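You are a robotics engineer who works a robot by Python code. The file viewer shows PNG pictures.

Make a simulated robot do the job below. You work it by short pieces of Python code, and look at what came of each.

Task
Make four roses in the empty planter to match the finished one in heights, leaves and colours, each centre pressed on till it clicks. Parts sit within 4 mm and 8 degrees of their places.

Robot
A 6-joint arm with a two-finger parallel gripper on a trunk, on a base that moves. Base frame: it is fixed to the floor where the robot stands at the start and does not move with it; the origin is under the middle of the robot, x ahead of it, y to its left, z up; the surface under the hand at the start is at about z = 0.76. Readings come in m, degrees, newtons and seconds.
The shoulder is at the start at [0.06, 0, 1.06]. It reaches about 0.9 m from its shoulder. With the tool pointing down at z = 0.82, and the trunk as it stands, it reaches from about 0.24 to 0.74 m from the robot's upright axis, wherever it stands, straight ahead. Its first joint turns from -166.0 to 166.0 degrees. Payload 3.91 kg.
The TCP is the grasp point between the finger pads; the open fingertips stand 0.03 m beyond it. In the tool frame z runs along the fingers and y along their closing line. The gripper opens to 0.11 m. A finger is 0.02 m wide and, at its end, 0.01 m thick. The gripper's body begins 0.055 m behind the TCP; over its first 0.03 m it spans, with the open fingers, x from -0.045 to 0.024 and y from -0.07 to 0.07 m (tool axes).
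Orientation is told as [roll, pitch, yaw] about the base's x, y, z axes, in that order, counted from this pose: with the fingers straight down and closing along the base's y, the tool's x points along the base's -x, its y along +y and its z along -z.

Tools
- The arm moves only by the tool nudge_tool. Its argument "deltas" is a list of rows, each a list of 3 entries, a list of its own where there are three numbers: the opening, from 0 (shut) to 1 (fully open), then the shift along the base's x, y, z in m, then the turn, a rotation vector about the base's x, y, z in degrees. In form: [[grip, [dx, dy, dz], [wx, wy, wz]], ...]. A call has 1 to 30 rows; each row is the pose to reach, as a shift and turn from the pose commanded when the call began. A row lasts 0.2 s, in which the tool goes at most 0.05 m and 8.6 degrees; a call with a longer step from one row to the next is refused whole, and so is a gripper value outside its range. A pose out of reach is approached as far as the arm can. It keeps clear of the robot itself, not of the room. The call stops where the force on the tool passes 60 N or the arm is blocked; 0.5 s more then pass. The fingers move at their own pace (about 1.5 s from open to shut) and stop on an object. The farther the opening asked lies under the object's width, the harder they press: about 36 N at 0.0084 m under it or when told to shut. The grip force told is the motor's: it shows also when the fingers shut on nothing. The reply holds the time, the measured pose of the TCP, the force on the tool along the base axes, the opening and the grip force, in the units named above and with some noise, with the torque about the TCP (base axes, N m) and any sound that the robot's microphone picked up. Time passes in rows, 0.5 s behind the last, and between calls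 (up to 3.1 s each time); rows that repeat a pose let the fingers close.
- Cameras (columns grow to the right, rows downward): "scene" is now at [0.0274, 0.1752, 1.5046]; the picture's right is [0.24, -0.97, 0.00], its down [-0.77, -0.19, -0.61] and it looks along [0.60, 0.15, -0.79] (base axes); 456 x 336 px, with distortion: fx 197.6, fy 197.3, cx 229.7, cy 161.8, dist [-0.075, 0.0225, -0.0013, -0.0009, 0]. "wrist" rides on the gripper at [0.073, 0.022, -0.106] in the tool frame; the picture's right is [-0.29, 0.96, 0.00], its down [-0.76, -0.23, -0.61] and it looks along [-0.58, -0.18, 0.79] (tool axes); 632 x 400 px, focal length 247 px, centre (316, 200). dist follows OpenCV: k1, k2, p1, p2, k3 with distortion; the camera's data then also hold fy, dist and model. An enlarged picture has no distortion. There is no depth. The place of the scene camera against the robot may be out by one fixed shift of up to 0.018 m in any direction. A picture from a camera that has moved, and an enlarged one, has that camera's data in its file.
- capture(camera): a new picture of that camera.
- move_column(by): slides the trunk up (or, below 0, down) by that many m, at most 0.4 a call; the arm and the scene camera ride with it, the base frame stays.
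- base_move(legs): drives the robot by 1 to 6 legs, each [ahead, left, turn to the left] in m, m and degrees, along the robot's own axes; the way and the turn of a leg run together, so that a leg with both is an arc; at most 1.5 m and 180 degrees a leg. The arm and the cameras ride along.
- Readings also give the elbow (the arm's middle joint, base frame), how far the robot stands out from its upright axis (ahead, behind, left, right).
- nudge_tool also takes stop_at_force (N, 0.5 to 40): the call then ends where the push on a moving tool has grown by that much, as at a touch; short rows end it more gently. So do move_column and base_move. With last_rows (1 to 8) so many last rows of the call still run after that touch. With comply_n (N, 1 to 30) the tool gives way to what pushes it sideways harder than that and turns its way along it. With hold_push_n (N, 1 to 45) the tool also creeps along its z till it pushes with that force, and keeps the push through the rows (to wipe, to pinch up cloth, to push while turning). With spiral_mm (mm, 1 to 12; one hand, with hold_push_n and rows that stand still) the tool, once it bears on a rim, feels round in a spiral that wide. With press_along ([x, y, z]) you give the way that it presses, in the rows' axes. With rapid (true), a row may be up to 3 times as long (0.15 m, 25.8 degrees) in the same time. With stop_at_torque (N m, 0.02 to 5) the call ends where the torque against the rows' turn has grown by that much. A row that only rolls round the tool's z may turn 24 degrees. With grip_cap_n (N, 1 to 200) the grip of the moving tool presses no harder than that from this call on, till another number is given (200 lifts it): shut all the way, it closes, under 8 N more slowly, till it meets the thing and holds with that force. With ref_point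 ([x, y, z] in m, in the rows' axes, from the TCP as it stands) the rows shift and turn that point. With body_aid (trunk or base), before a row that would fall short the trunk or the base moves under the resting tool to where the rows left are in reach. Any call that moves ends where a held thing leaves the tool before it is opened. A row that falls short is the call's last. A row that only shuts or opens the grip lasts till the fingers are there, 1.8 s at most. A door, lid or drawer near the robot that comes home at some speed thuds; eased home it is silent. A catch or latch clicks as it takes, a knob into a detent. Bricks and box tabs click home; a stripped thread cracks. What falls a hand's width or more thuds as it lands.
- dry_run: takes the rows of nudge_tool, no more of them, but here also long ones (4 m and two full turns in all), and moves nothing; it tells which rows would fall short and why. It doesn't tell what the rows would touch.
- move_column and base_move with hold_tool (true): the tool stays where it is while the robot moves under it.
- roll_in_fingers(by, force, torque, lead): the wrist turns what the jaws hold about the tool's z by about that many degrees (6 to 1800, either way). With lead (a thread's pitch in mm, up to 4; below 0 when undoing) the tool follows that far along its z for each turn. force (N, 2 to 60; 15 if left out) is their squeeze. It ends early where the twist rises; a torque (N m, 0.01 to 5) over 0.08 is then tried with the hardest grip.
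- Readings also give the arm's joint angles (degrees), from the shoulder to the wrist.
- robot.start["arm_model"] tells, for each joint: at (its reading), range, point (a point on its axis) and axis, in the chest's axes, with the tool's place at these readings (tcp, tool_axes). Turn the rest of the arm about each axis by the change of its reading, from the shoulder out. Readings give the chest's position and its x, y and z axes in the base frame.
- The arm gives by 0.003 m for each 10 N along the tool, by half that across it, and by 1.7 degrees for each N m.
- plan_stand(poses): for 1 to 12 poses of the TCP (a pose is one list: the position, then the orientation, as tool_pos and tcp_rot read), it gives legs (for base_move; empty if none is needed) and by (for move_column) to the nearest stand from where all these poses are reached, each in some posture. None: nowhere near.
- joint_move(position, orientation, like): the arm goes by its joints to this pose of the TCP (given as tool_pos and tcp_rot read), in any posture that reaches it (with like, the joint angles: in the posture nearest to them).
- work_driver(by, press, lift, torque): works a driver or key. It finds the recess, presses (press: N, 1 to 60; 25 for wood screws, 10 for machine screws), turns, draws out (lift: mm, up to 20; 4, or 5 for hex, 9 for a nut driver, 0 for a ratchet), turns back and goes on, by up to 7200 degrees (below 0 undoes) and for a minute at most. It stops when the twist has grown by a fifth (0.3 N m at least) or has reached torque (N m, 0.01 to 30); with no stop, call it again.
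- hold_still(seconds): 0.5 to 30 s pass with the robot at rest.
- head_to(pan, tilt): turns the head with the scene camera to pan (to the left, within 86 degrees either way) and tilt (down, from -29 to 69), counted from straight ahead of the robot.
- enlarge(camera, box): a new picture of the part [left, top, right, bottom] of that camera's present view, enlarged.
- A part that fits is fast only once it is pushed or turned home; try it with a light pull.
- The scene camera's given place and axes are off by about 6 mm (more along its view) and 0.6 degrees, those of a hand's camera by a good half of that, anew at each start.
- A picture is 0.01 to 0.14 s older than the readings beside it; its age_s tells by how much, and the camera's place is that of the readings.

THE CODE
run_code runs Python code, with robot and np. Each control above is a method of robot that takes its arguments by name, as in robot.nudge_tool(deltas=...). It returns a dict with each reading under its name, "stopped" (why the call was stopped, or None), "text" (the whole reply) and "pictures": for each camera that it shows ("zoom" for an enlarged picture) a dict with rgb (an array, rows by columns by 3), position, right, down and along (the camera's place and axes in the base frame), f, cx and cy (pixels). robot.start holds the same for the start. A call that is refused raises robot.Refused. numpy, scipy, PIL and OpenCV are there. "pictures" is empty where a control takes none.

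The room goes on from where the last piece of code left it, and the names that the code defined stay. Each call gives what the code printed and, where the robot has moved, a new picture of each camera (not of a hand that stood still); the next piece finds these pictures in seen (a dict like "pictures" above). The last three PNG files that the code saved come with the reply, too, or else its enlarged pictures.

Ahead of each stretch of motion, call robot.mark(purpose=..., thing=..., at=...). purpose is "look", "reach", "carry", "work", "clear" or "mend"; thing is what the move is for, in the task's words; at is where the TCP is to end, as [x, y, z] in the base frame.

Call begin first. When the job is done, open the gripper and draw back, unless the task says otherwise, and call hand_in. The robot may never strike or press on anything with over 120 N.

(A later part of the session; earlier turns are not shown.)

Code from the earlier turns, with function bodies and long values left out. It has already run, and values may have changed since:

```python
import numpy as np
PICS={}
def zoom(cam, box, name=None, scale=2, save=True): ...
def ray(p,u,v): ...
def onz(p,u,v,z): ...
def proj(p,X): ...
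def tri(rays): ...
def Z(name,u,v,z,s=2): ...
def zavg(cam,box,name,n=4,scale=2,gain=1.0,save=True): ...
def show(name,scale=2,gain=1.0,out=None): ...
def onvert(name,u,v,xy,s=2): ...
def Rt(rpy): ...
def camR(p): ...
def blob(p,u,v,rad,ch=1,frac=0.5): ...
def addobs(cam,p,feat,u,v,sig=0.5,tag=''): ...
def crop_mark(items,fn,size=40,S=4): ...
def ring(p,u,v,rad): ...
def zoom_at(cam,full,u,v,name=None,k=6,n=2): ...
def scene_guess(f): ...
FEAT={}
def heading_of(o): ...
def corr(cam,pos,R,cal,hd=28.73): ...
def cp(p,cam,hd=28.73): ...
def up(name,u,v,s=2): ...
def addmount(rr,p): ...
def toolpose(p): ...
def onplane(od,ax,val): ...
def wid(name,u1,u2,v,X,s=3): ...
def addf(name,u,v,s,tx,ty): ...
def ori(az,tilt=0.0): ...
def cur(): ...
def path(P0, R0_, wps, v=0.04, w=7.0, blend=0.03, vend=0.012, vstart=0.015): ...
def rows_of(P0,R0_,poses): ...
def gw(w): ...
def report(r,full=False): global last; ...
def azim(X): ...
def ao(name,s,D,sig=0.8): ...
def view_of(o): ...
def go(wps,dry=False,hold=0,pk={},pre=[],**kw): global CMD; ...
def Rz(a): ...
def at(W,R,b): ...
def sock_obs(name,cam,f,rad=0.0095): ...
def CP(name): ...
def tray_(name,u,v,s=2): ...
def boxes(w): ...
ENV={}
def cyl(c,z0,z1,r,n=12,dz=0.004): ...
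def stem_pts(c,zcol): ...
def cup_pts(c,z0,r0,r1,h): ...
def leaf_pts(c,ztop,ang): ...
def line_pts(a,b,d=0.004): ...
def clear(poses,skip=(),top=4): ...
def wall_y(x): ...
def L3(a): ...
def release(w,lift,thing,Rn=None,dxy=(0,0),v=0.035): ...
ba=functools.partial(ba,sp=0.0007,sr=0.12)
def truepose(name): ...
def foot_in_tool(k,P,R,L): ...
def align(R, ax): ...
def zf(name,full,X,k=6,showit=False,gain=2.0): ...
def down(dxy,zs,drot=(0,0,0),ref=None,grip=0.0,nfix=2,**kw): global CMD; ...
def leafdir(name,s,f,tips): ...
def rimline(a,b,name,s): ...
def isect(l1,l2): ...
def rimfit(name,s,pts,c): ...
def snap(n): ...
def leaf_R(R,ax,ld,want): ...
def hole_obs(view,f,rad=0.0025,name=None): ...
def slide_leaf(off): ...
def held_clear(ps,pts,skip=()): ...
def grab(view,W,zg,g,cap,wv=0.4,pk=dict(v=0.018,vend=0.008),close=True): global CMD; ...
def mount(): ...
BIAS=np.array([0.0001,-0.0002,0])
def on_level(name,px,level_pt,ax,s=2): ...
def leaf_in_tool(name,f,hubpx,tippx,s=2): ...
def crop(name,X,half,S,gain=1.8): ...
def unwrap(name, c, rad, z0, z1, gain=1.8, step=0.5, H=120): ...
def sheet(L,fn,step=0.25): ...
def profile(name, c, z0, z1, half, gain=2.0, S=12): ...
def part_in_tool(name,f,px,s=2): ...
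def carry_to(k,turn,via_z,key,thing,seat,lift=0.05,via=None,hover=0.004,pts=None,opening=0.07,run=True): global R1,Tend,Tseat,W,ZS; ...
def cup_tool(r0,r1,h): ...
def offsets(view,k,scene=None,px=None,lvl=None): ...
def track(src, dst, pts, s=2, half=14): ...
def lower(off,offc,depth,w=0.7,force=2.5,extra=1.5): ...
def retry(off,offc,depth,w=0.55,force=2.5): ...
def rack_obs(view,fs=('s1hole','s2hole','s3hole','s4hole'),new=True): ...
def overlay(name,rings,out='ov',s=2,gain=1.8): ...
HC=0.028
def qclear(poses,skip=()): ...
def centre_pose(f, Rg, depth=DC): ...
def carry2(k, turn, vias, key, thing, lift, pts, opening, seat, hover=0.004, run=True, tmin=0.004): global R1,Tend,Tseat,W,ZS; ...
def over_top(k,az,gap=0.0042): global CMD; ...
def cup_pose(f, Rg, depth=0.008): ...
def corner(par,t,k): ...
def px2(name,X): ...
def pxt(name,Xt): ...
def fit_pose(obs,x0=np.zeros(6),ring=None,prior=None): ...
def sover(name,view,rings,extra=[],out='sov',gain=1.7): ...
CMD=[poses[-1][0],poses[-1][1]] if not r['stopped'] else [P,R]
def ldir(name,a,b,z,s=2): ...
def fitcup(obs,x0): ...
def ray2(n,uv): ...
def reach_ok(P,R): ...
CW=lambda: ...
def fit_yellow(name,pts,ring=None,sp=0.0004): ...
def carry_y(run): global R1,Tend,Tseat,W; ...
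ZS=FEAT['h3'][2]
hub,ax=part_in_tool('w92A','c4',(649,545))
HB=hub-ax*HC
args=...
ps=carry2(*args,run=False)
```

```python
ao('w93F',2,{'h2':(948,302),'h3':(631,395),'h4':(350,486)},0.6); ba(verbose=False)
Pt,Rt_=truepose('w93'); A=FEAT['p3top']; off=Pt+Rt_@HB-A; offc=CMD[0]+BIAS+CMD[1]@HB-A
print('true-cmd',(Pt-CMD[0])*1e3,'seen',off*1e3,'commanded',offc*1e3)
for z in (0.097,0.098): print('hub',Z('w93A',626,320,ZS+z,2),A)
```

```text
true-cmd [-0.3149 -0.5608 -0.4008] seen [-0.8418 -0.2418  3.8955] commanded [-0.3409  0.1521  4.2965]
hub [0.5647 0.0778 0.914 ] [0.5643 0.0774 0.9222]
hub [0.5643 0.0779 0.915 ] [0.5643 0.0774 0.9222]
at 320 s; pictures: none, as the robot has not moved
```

```python
o_=np.array([-0.0005,-0.0001,0.0041])
r=lower(o_,o_,6.5,w=0.5,force=2.5,extra=0.3)
snap(94)
zf('w94A','w94',FEAT['p3tip']+[0,0,0.008],k=6,showit=False,gain=2.2)
overlay('w94A',[(HB,0.0064),(hub,0.003)],gain=2.2)
zf('s94A','s94',FEAT['p3tip'],k=6,showit=True,gain=1.8)
```

```text
t: 321.9 | tool_pos: [0.5649, 0.0761, 0.9631] | tcp_rot: [-0.2, 0.1, 1.9] | ft_force: [0.4, -1.7, 1.4] | moment: [0.04, 0.01, 0.02] | width: 0.0127 | gripper_force: 17.2 | joint angles: [31.4, 40.1, 0.0, 79.0, -0.3, 60.8, -4.5] | joints allow a turn about the tool's z of: [170.0, -160.0]
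  pose [0.5656 0.0774 0.9612] [-0.17  0.    1.88] stopped: None
  err mm [ 1.36 -0.55 -1.99] deg [-0.03  0.08 -0.12] 7 rows
part bottom above socket top, mm 96.6088480991466 [0.5657 0.0773 0.9136]
at 322 s; pictures: scene, wrist, ov.png, s94A.png
```

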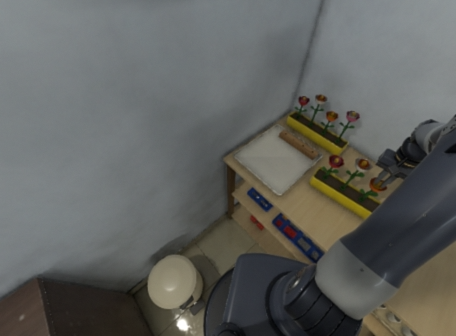

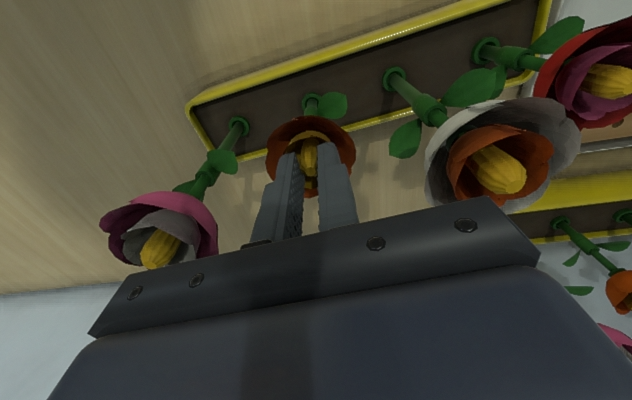

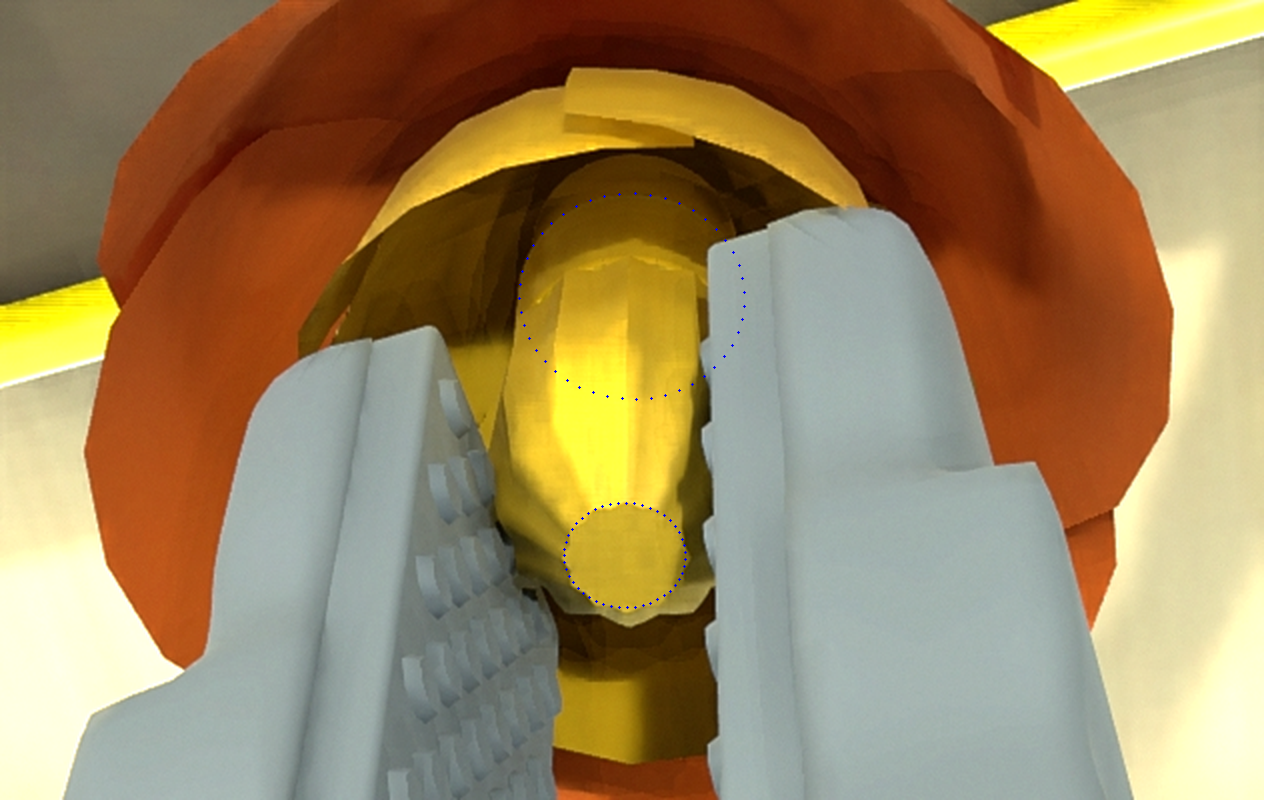

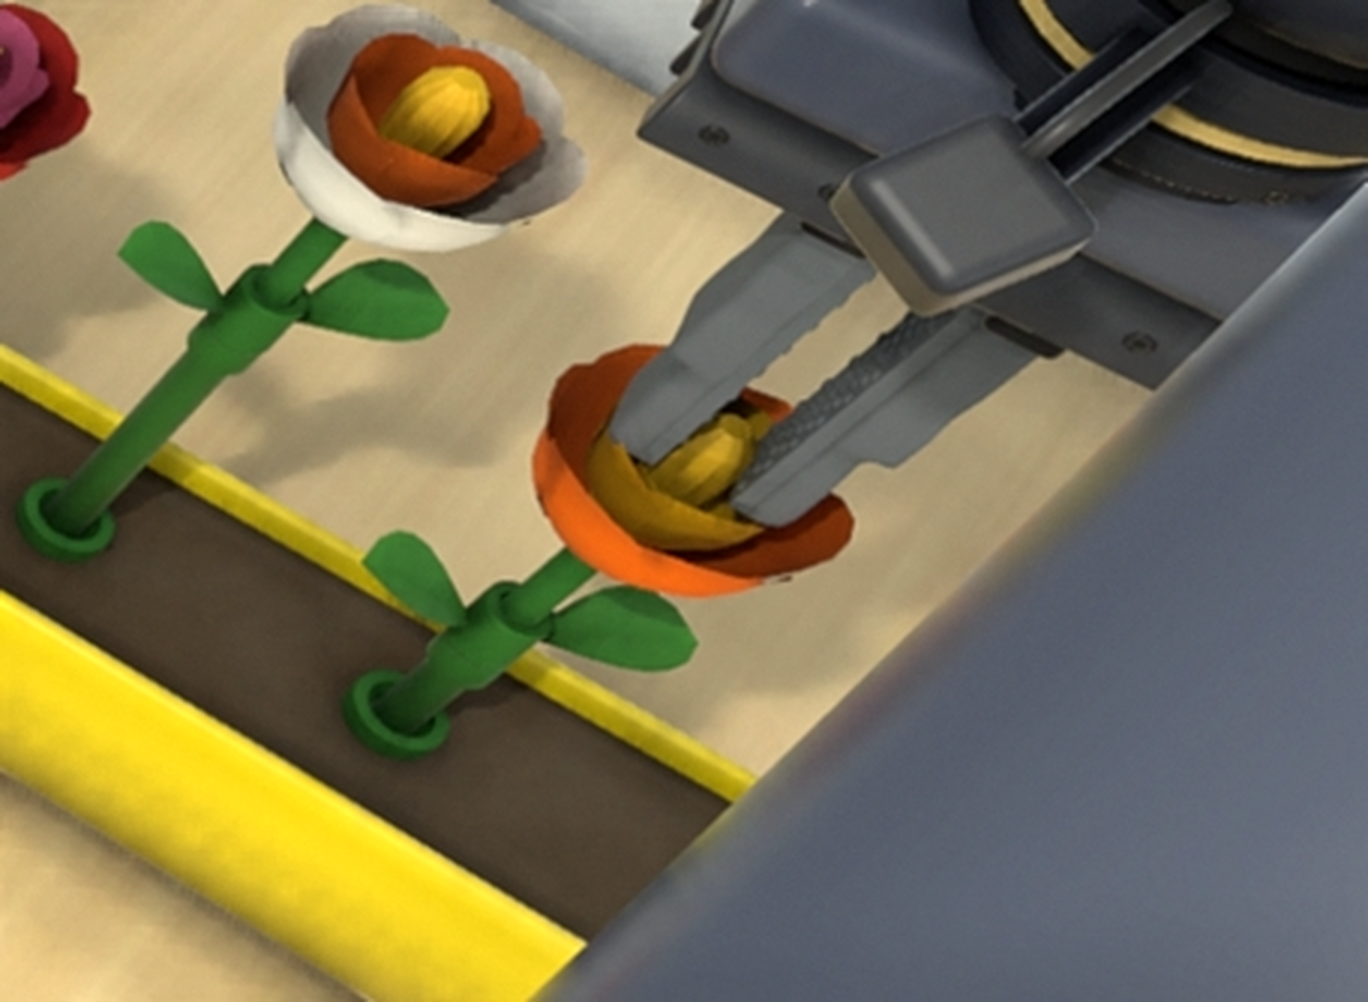

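```python
r=over_top(3,2)
r=down((0,0),-np.array([2.5,4.5,6,7.5,9,10.5,12,13])*1e-3,stop_at_force=18)
print(r.get('heard'))
snap(95)
zf('w95A','w95',FEAT['p3tip']+[0,0,0.012],k=6,showit=True,gain=2.2)
```

```text
fingertip shift mm [-0.6325 -0.1336 14.3445]
t: 324.4 | tool_pos: [0.5642, 0.0784, 0.9771] | tcp_rot: [-0.3, 0.2, 1.9] | ft_force: [-0.2, 1.1, 0.1] | mean force: [-0.2, -0.05, 0.05] | moment: [0.0, 0.0, 0.01] | width: 0.0 | gripper_force: 28.1 | joint angles: [31.3, 38.8, 0.0, 78.4, -0.3, 62.9, -4.3] | joints allow a turn about the tool's z of: [170.0, -160.0]
  pose [0.5642 0.0795 0.9769] [-0.26  0.06  1.83] stopped: None
t: 326.8 | tool_pos: [0.5646, 0.0766, 0.9728] | tcp_rot: [-0.4, -0.3, 1.9] | ft_force: [-0.5, -0.4, 3.3] | moment: [-0.01, -0.03, -0.02] | width: 0.0 | gripper_force: 27.9 | joint angles: [31.3, 39.0, 0.0, 78.8, -0.4, 61.9, -4.3] | joints allow a turn about the tool's z of: [170.0, -160.0] | heard: snap | stopped in row 8: the force on the tool changed by as much as was asked; the commanded pose now lies on the row's line, as far along as the tool got
  pose [0.564  0.078  0.9733] [-0.36 -0.35  1.9 ] stopped: stopped in row 8: the force on the tool changed by as much as was asked; the commanded pose now lies on the row's line, as far along as the tool got
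  err mm [0.42 0.27 8.8 ] deg [-0.34 -0.37 -0.1 ] 8 rows
snap
at 327 s; pictures: scene, wrist, w95A.png
```

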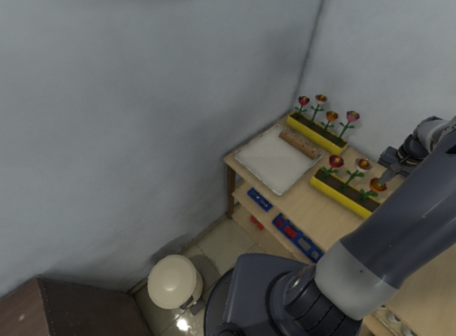

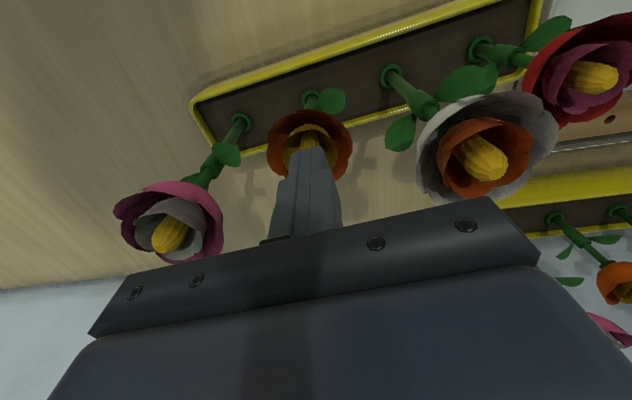

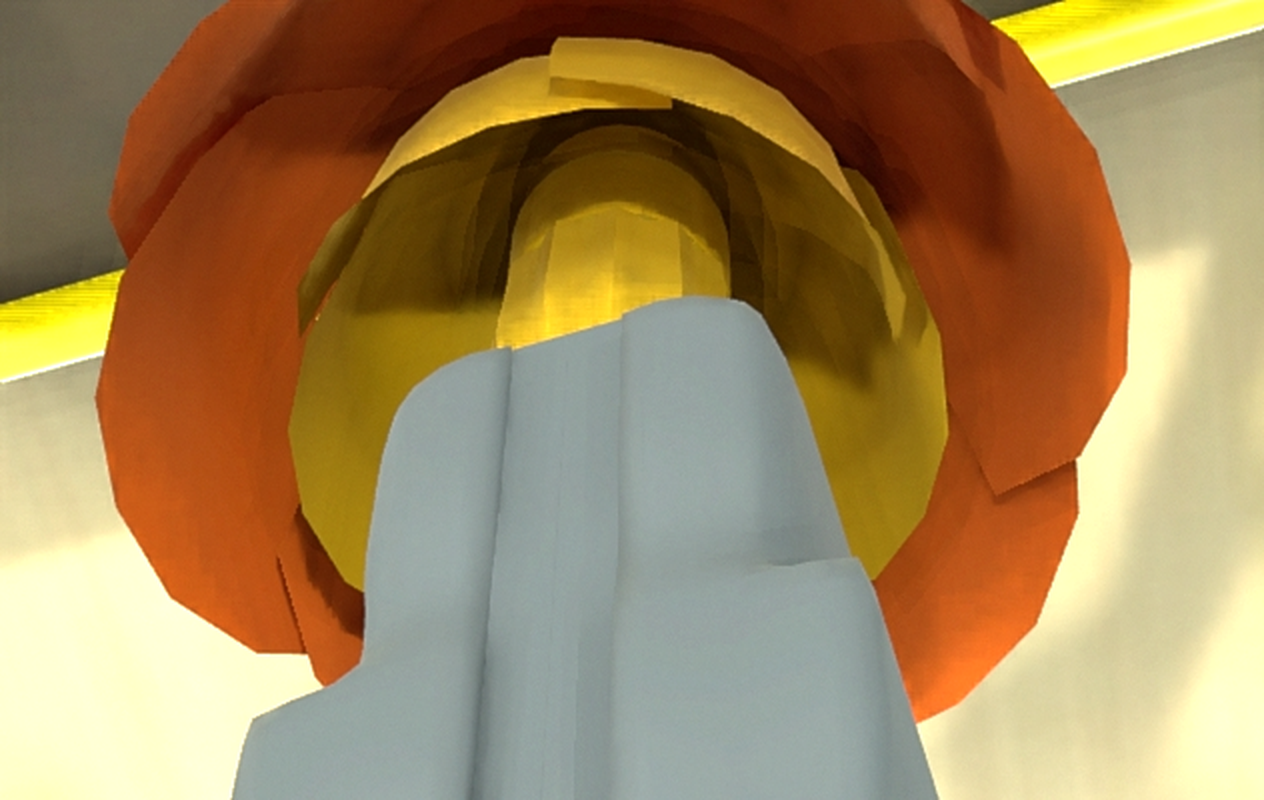

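```python
ENV['k3']=cyl(FEAT['h3'][:2],ZS+0.099,ZS+0.128,0.0072)
Pw,Rw=toolpose(PICS['w95']); cw=cp(PICS['w95'],'wrist')
cpos=Rw.T@(np.array(cw['position'])-Pw); cR=Rw.T@np.array([cw['right'],cw['down'],cw['along']]).T
def wpx(P,R,X):
    q=(np.array(X)-(P+R@cpos))@(R@cR); return (q[...,:2]/q[...,2:]*247+[316,200]).round()
mine=[np.r_[FEAT['h%d'%k][:2],ZS+h] for k,h in ((1,.127),(2,.177),(3,.127),(4,.177))]; mod=[np.r_[FEAT['m%d'%k][:2],ZS+h] for k,h in ((1,.127),(2,.177),(3,.127),(4,.177))]
socks=[FEAT['h%d'%k] for k in (1,2,3,4)]
for P,az,t in (((0.47,0.05,1.09),20,25),((0.47,0.08,1.09),20,35),((0.46,0.02,1.10),30,30),((0.48,0.10,1.08),15,40)):
    R=ori(az,t); print(P,az,t,'\n mine',wpx(np.array(P),R,mine).tolist(),'\n sock',wpx(np.array(P),R,socks).tolist(),'\n model',wpx(np.array(P),R,mod).tolist())
```

```text
(0.47, 0.05, 1.09) 20 25 
 mine [[444.0, 116.0], [392.0, 152.0], [314.0, 122.0], [242.0, 162.0]] 
 sock [[412.0, 54.0], [358.0, 55.0], [303.0, 56.0], [244.0, 57.0]] 
 model [[498.0, 201.0], [478.0, 223.0], [438.0, 203.0], [412.0, 227.0]]
(0.47, 0.08, 1.09) 20 35 
 mine [[417.0, 86.0], [360.0, 129.0], [278.0, 97.0], [201.0, 146.0]] 
 sock [[388.0, 9.0], [329.0, 11.0], [265.0, 14.0], [197.0, 16.0]] 
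 model [[475.0, 166.0], [454.0, 188.0], [416.0, 170.0], [389.0, 195.0]]
(0.46, 0.02, 1.1) 30 30 
 mine [[427.0, 120.0], [386.0, 149.0], [317.0, 114.0], [250.0, 146.0]] 
 sock [[401.0, 58.0], [355.0, 52.0], [303.0, 44.0], [244.0, 36.0]] 
 model [[451.0, 197.0], [435.0, 215.0], [404.0, 196.0], [382.0, 216.0]]
(0.48, 0.1, 1.08) 15 40 
 mine [[418.0, 62.0], [352.0, 118.0], [260.0, 87.0], [181.0, 147.0]] 
 sock [[385.0, -31.0], [316.0, -22.0], [244.0, -12.0], [170.0, -2.0]] 
 model [[492.0, 140.0], [467.0, 167.0], [425.0, 149.0], [396.0, 178.0]]
at 327 s; pictures: none, as the robot has not moved
```

```python
P0,Rc=CMD; E=np.array([0.465,0.05,1.095])
wps=[(P0+[0,0,0.012],Rc,0.0),(P0+[-0.004,0,0.065],Rc,gw(0.025)),(E,ori(18,28),1.0)]
pk=dict(vstart=0.012)
ps=go(wps,dry=True,pk=pk); o=clear(ps,skip=('k3','i3','o3','p3'))
assert min(v[0] for v in o.values())>0.015
robot.mark(purpose='clear',thing='finished roses',at=L3(E))
r=go(wps,pk=pk,hold=2)
snap(96)
zavg('wrist',[158,10,474,210],'w96F',gain=2.2)
c=np.mean(mine,0)-[0,0,0.05]; zf('s96A','s96',c,k=4,showit=True,gain=1.6)
c=np.mean(mod,0)-[0,0,0.06]; zf('s96B','s96',c,k=5,showit=True,gain=1.6)
```

```text
9 rows; every row is in reach
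clearance mm: [('k4', np.float64(19.5), 'tip', 2), ('k2', np.float64(21.9), 'tip', 2), ('o2', np.float64(22.4), 'finger', 0), ('o4', np.float64(22.5), 'finger', 0)]
t: 329.0 | tool_pos: [0.4651, 0.0511, 1.0944] | tcp_rot: [-0.3, -28.1, 17.9] | ft_force: [0.0, 0.7, -1.0] | mean force: [0.47, 0.08, 0.28] | moment: [0.0, -0.01, -0.01] | width: 0.1103 | gripper_force: 0.0 | joint angles: [43.5, 5.8, 0.0, 105.4, 20.2, 46.4, -43.7] | joints allow a turn about the tool's z of: [210.0, -120.0]
  pose [0.465  0.0503 1.0939] [ -0.14 -27.97  17.74] stopped: None
  err mm [-0.02  0.29 -1.13] deg [-0.13 -0.01 -0.33] 11 rows
at 329 s; pictures: scene, wrist, w96F.png, s96A.png, s96B.png
```

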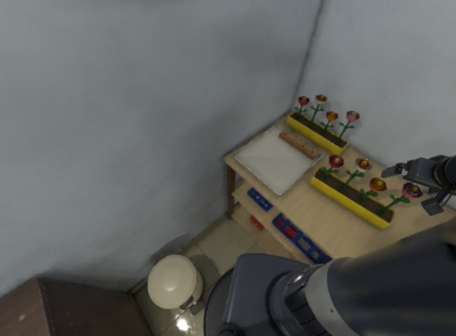

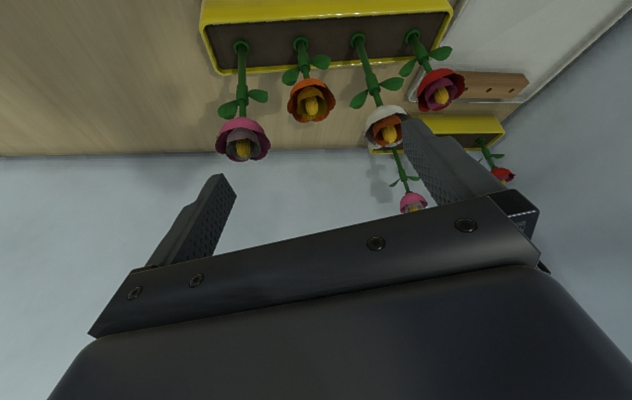

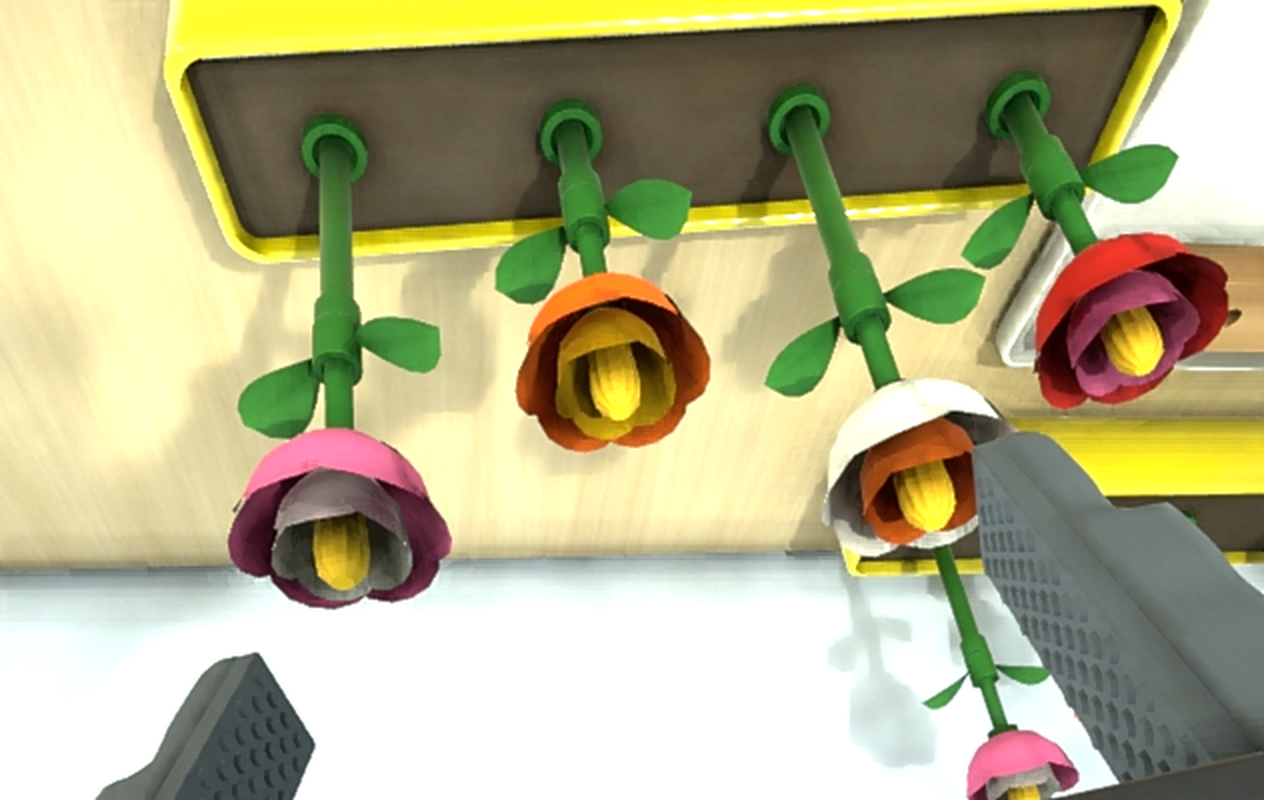

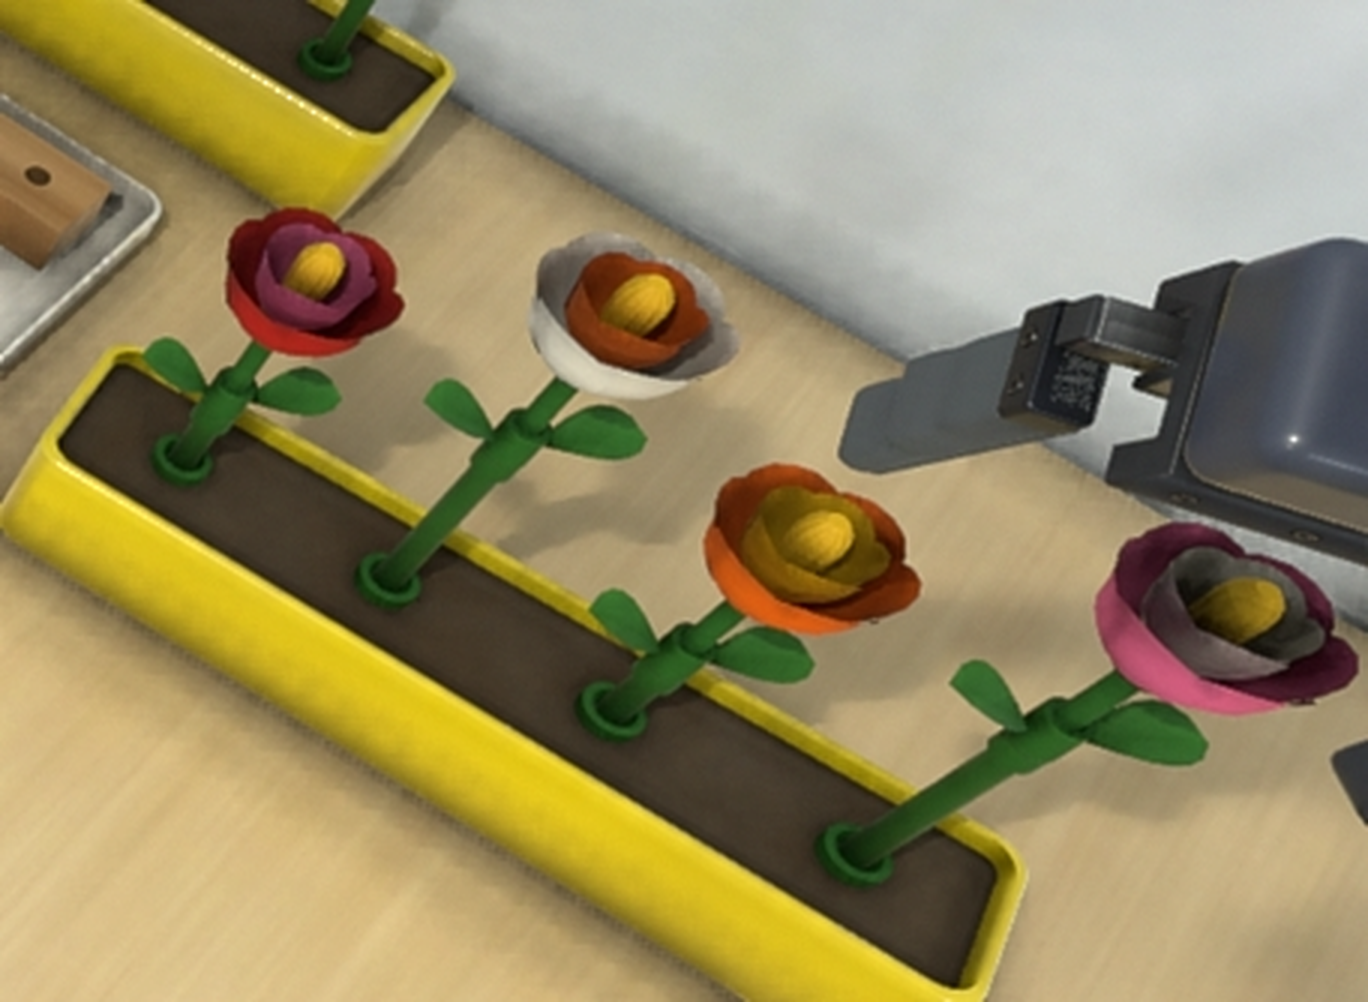

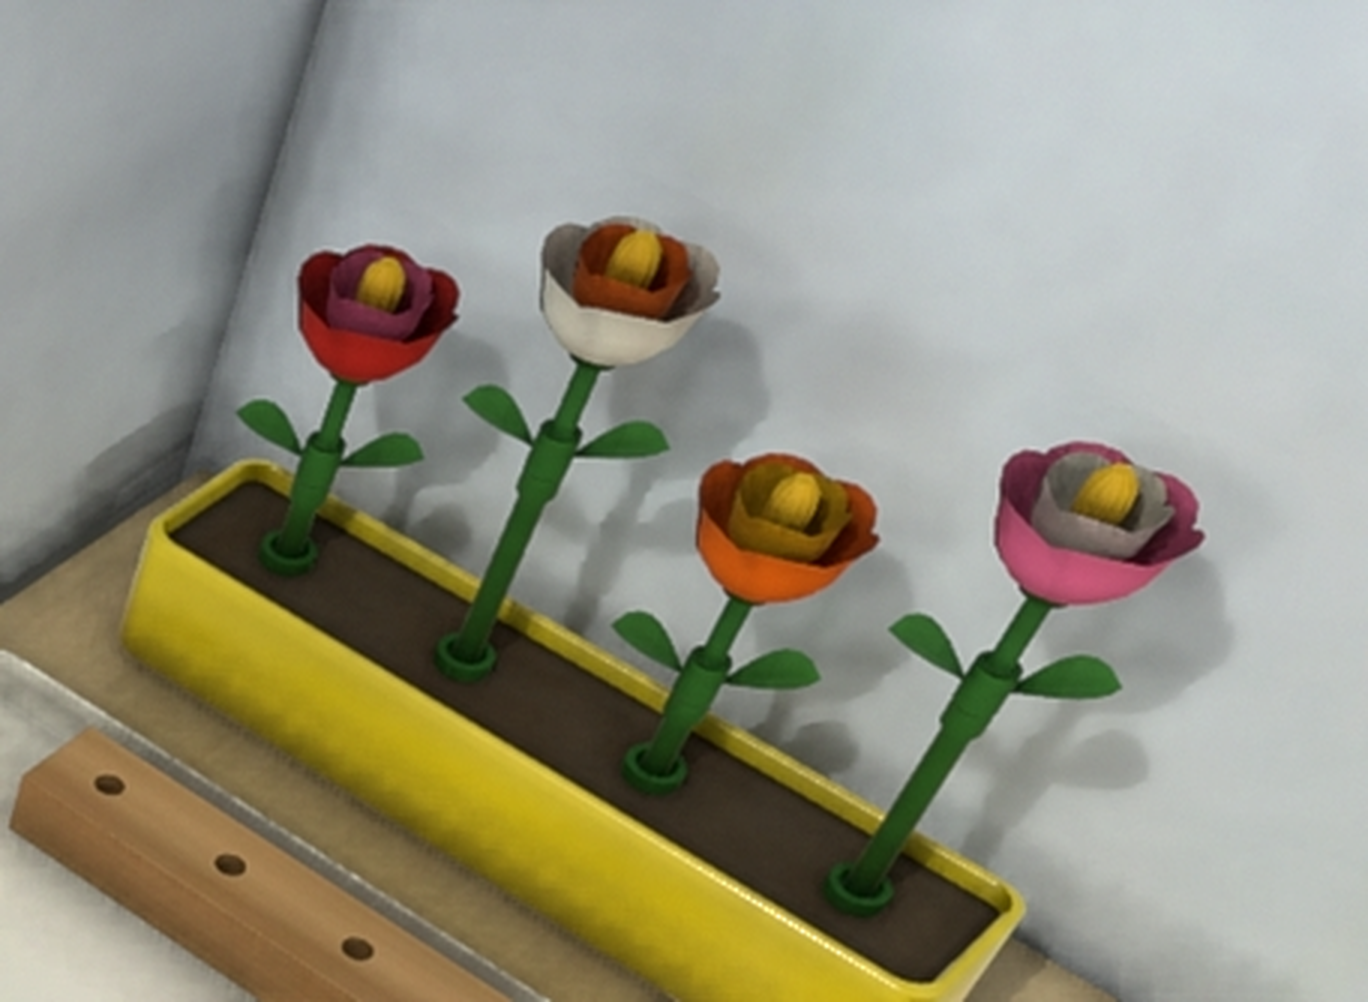

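```python
ao('w96F',2,{'h4':(335,153),'h3':(571,135),'h2':(799,122),'h1':(1019,107)},0.6); ba(verbose=False)
def summary(name,s,socks,tops,leaves,title):
    S=[Z(name,*p,ZS,s) for p in socks]; d=S[0]-S[3]; rowa=np.degrees(np.arctan2(d[1],d[0]))
    print(title,'row direction',round(rowa,1))
    for k in range(4):
        z,lat=onvert(name,*tops[k],S[k][:2],s)
        zz=min(np.arange(0.04,0.12,0.0002),key=lambda h:np.linalg.norm((ldir(name,*leaves[k],ZS+h,s)[2]-S[k])[:2]))
        a=ldir(name,*leaves[k],ZS+zz,s)
        print('  rose',k+1,'top mm',round((z-ZS)*1e3,1),'side mm',round(lat*1e3,1),'leaf tips mm',round(zz*1e3,1),'leaves vs row deg',round(a[0]-rowa,1),'abs',a[0],'span',a[1])
summary('w96F',2,[(1019,107),(799,122),(571,135),(335,153)],[(1141,368),(934,524),(618,409),(340,584)],[((1178,156),(963,255)),((984,277),(765,383)),((691,193),(496,289)),((439,328),(239,407))],'mine, wrist')
summary('s96A',3,[(183,457),(388,577),(612,709),(855,852)],[(331,252),(659,285),(836,521),(1268,589)],[((145,355),(341,398)),((425,400),(647,439)),((590,608),(815,664)),((951,683),(1208,745))],'mine, scene')
summary('s96B',3,[(289,550),(465,656),(655,767),(858,887)],[(389,263),(647,236),(806,480),(1124,470)],[((236,413),(424,456)),((463,400),(669,446)),((613,627),(820,677)),((889,630),(1122,686))],'model, scene')
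zf('s96C','s96',mod[3]-[0,0,0.03],k=6,showit=True,gain=1.7)
zf('s96D','s96',mine[1]-[0,0,0.03],k=6,showit=True,gain=1.7)
zf('w96G','w96',mod[3]-[0,0,0.04],k=6,showit=True,gain=2.0)
```

```text
mine, wrist row direction 91.5
  rose 1 top mm 126.0 side mm 1.7 leaf tips mm 53.6 leaves vs row deg 26.3 abs 117.8 span 68.7
  rose 2 top mm 176.3 side mm 0.5 leaf tips mm 102.8 leaves vs row deg 28.8 abs 120.3 span 69.1
  rose 3 top mm 125.4 side mm 0.9 leaf tips mm 54.4 leaves vs row deg 24.4 abs 115.9 span 69.1
  rose 4 top mm 176.5 side mm 1.2 leaf tips mm 99.6 leaves vs row deg 19.6 abs 111.1 span 67.1
mine, scene row direction 91.3
  rose 1 top mm 125.6 side mm 0.9 leaf tips mm 53.6 leaves vs row deg 25.3 abs 116.6 span 67.8
  rose 2 top mm 175.1 side mm 0.9 leaf tips mm 103.0 leaves vs row deg 28.6 abs 119.9 span 68.8
  rose 3 top mm 125.3 side mm 0.1 leaf tips mm 53.6 leaves vs row deg 23.9 abs 115.2 span 68.7
  rose 4 top mm 176.5 side mm 0.4 leaf tips mm 103.6 leaves vs row deg 24.4 abs 115.7 span 68.7
model, scene row direction 84.3
  rose 1 top mm 126.4 side mm -0.1 leaf tips mm 54.0 leaves vs row deg 26.9 abs 111.2 span 68.9
  rose 2 top mm 177.0 side mm 0.4 leaf tips mm 104.6 leaves vs row deg 26.9 abs 111.2 span 68.5
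  rose 3 top mm 126.7 side mm 0.3 leaf tips mm 54.2 leaves vs row deg 26.7 abs 111.0 span 68.3
  rose 4 top mm 176.8 side mm 0.6 leaf tips mm 104.2 leaves vs row deg 26.3 abs 110.6 span 69.1
at 329 s; pictures: s96C.png, s96D.png, w96G.png
```

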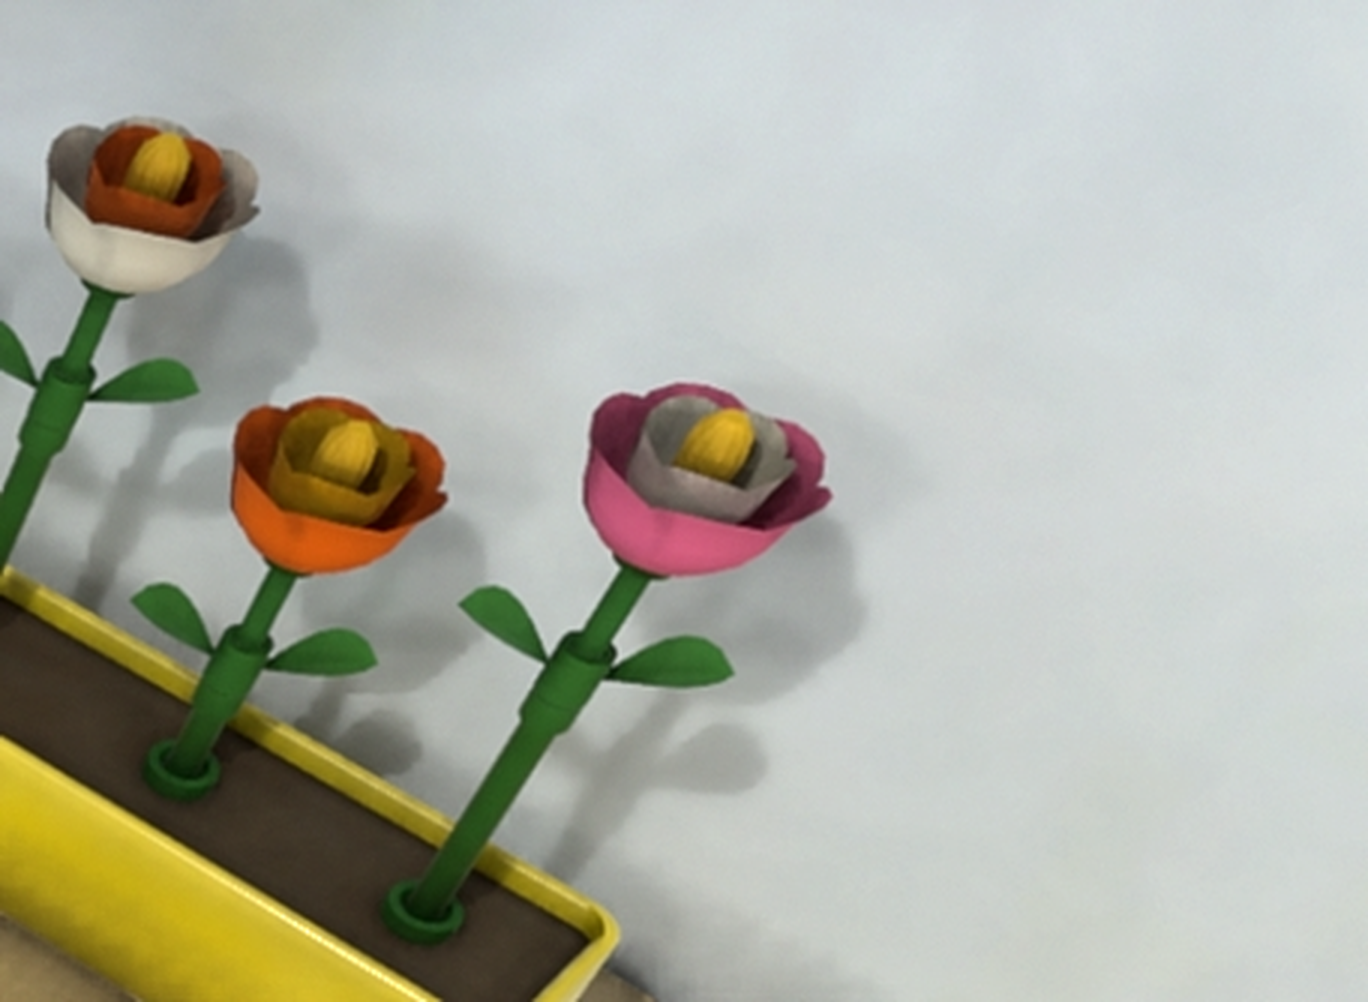

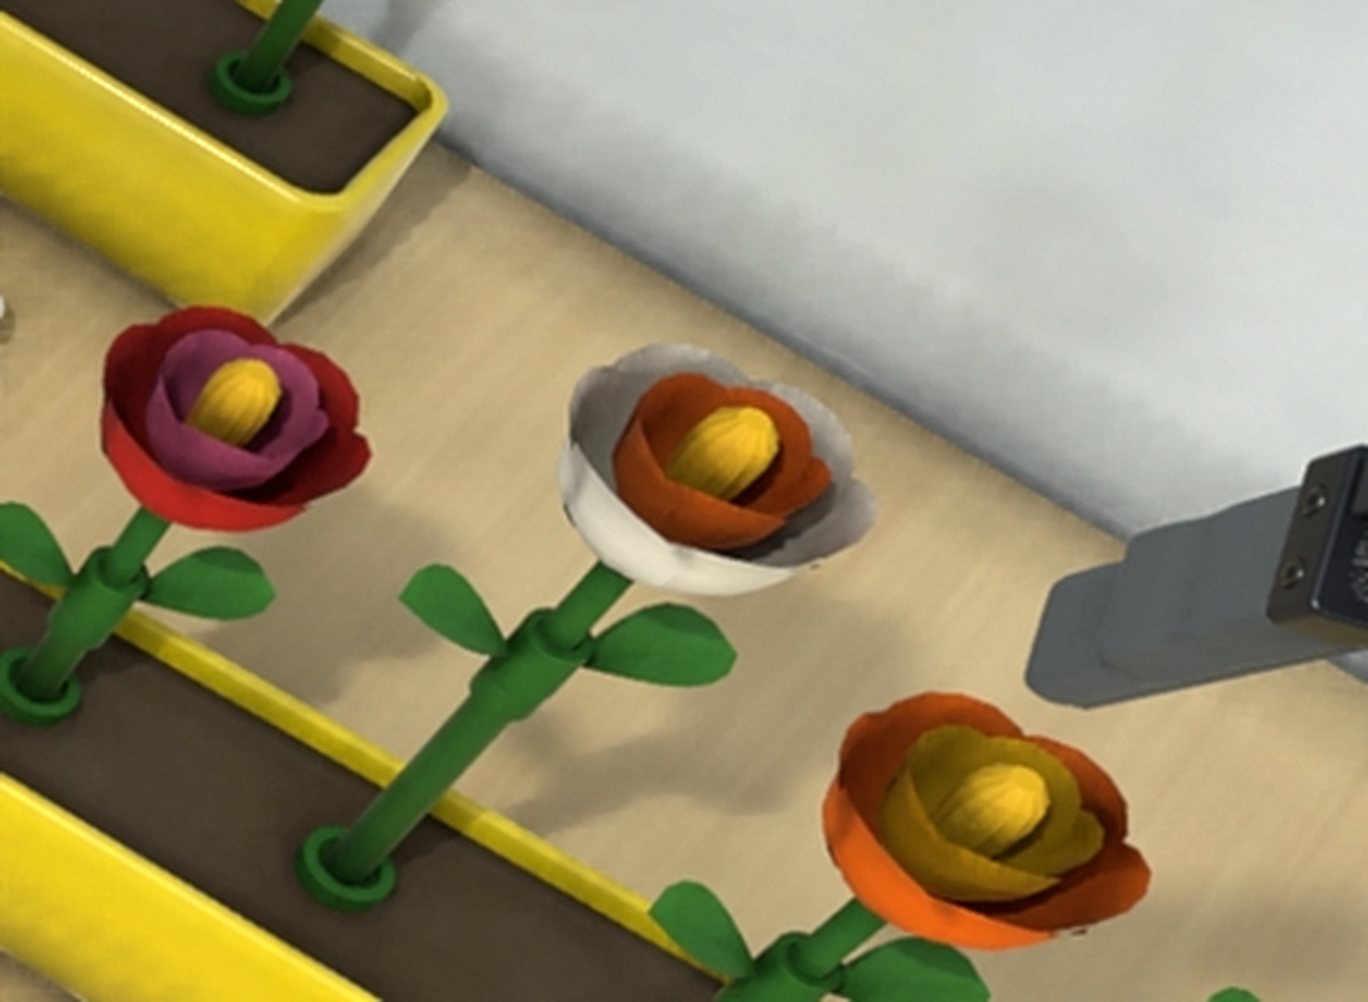

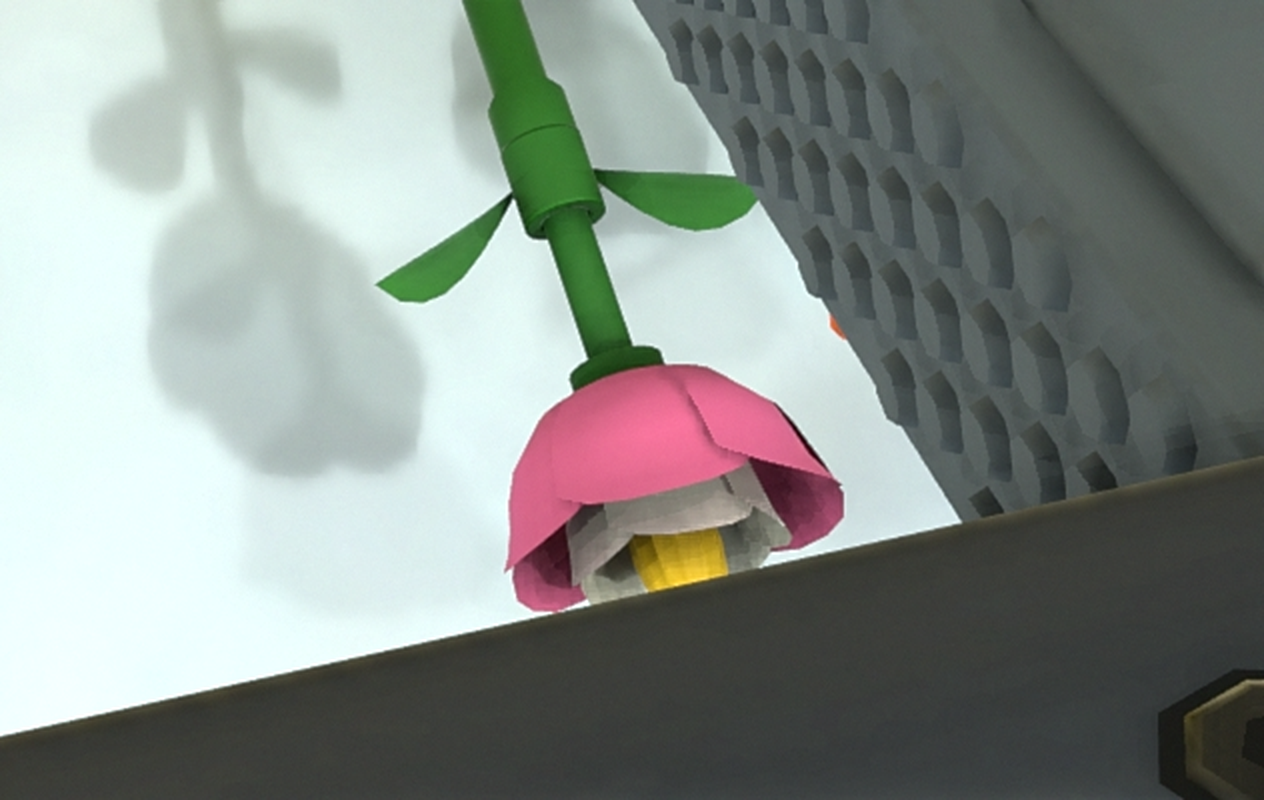

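```python
zf('w96H','w96',np.r_[FEAT['h4'][:2],ZS+0.1036],k=6,showit=True,gain=2.2)
for a in (111,116):
    u=np.array([np.cos(np.radians(a)),np.sin(np.radians(a)),0])*0.0344; c=np.r_[FEAT['h4'][:2],ZS+0.1036]
    print(a,px2('w96H',c+u).round(),px2('w96H',c-u).round())
```

```text
111 [946. 277.] [331. 517.]
116 [930. 254.] [351. 537.]
at 329 s; pictures: w96H.png
```

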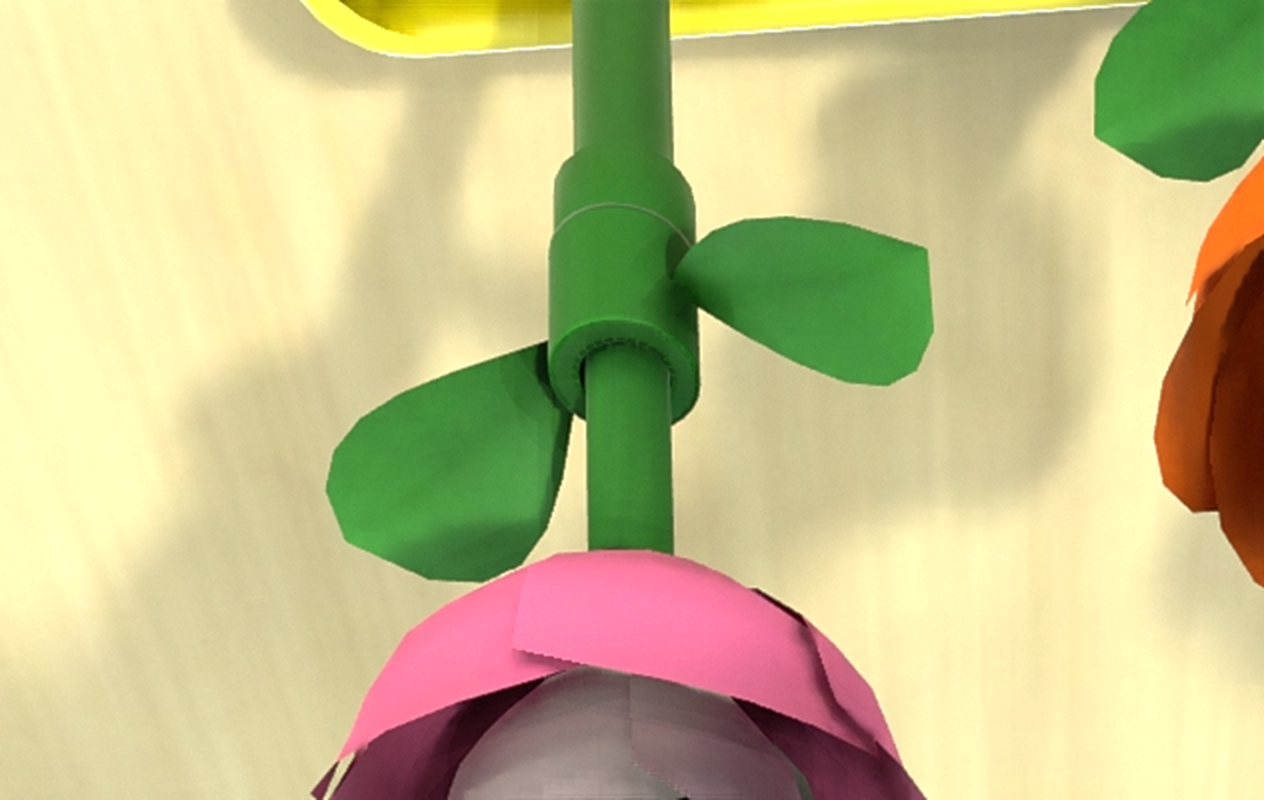

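Request:
hand_in()

```text
Handed in.
```

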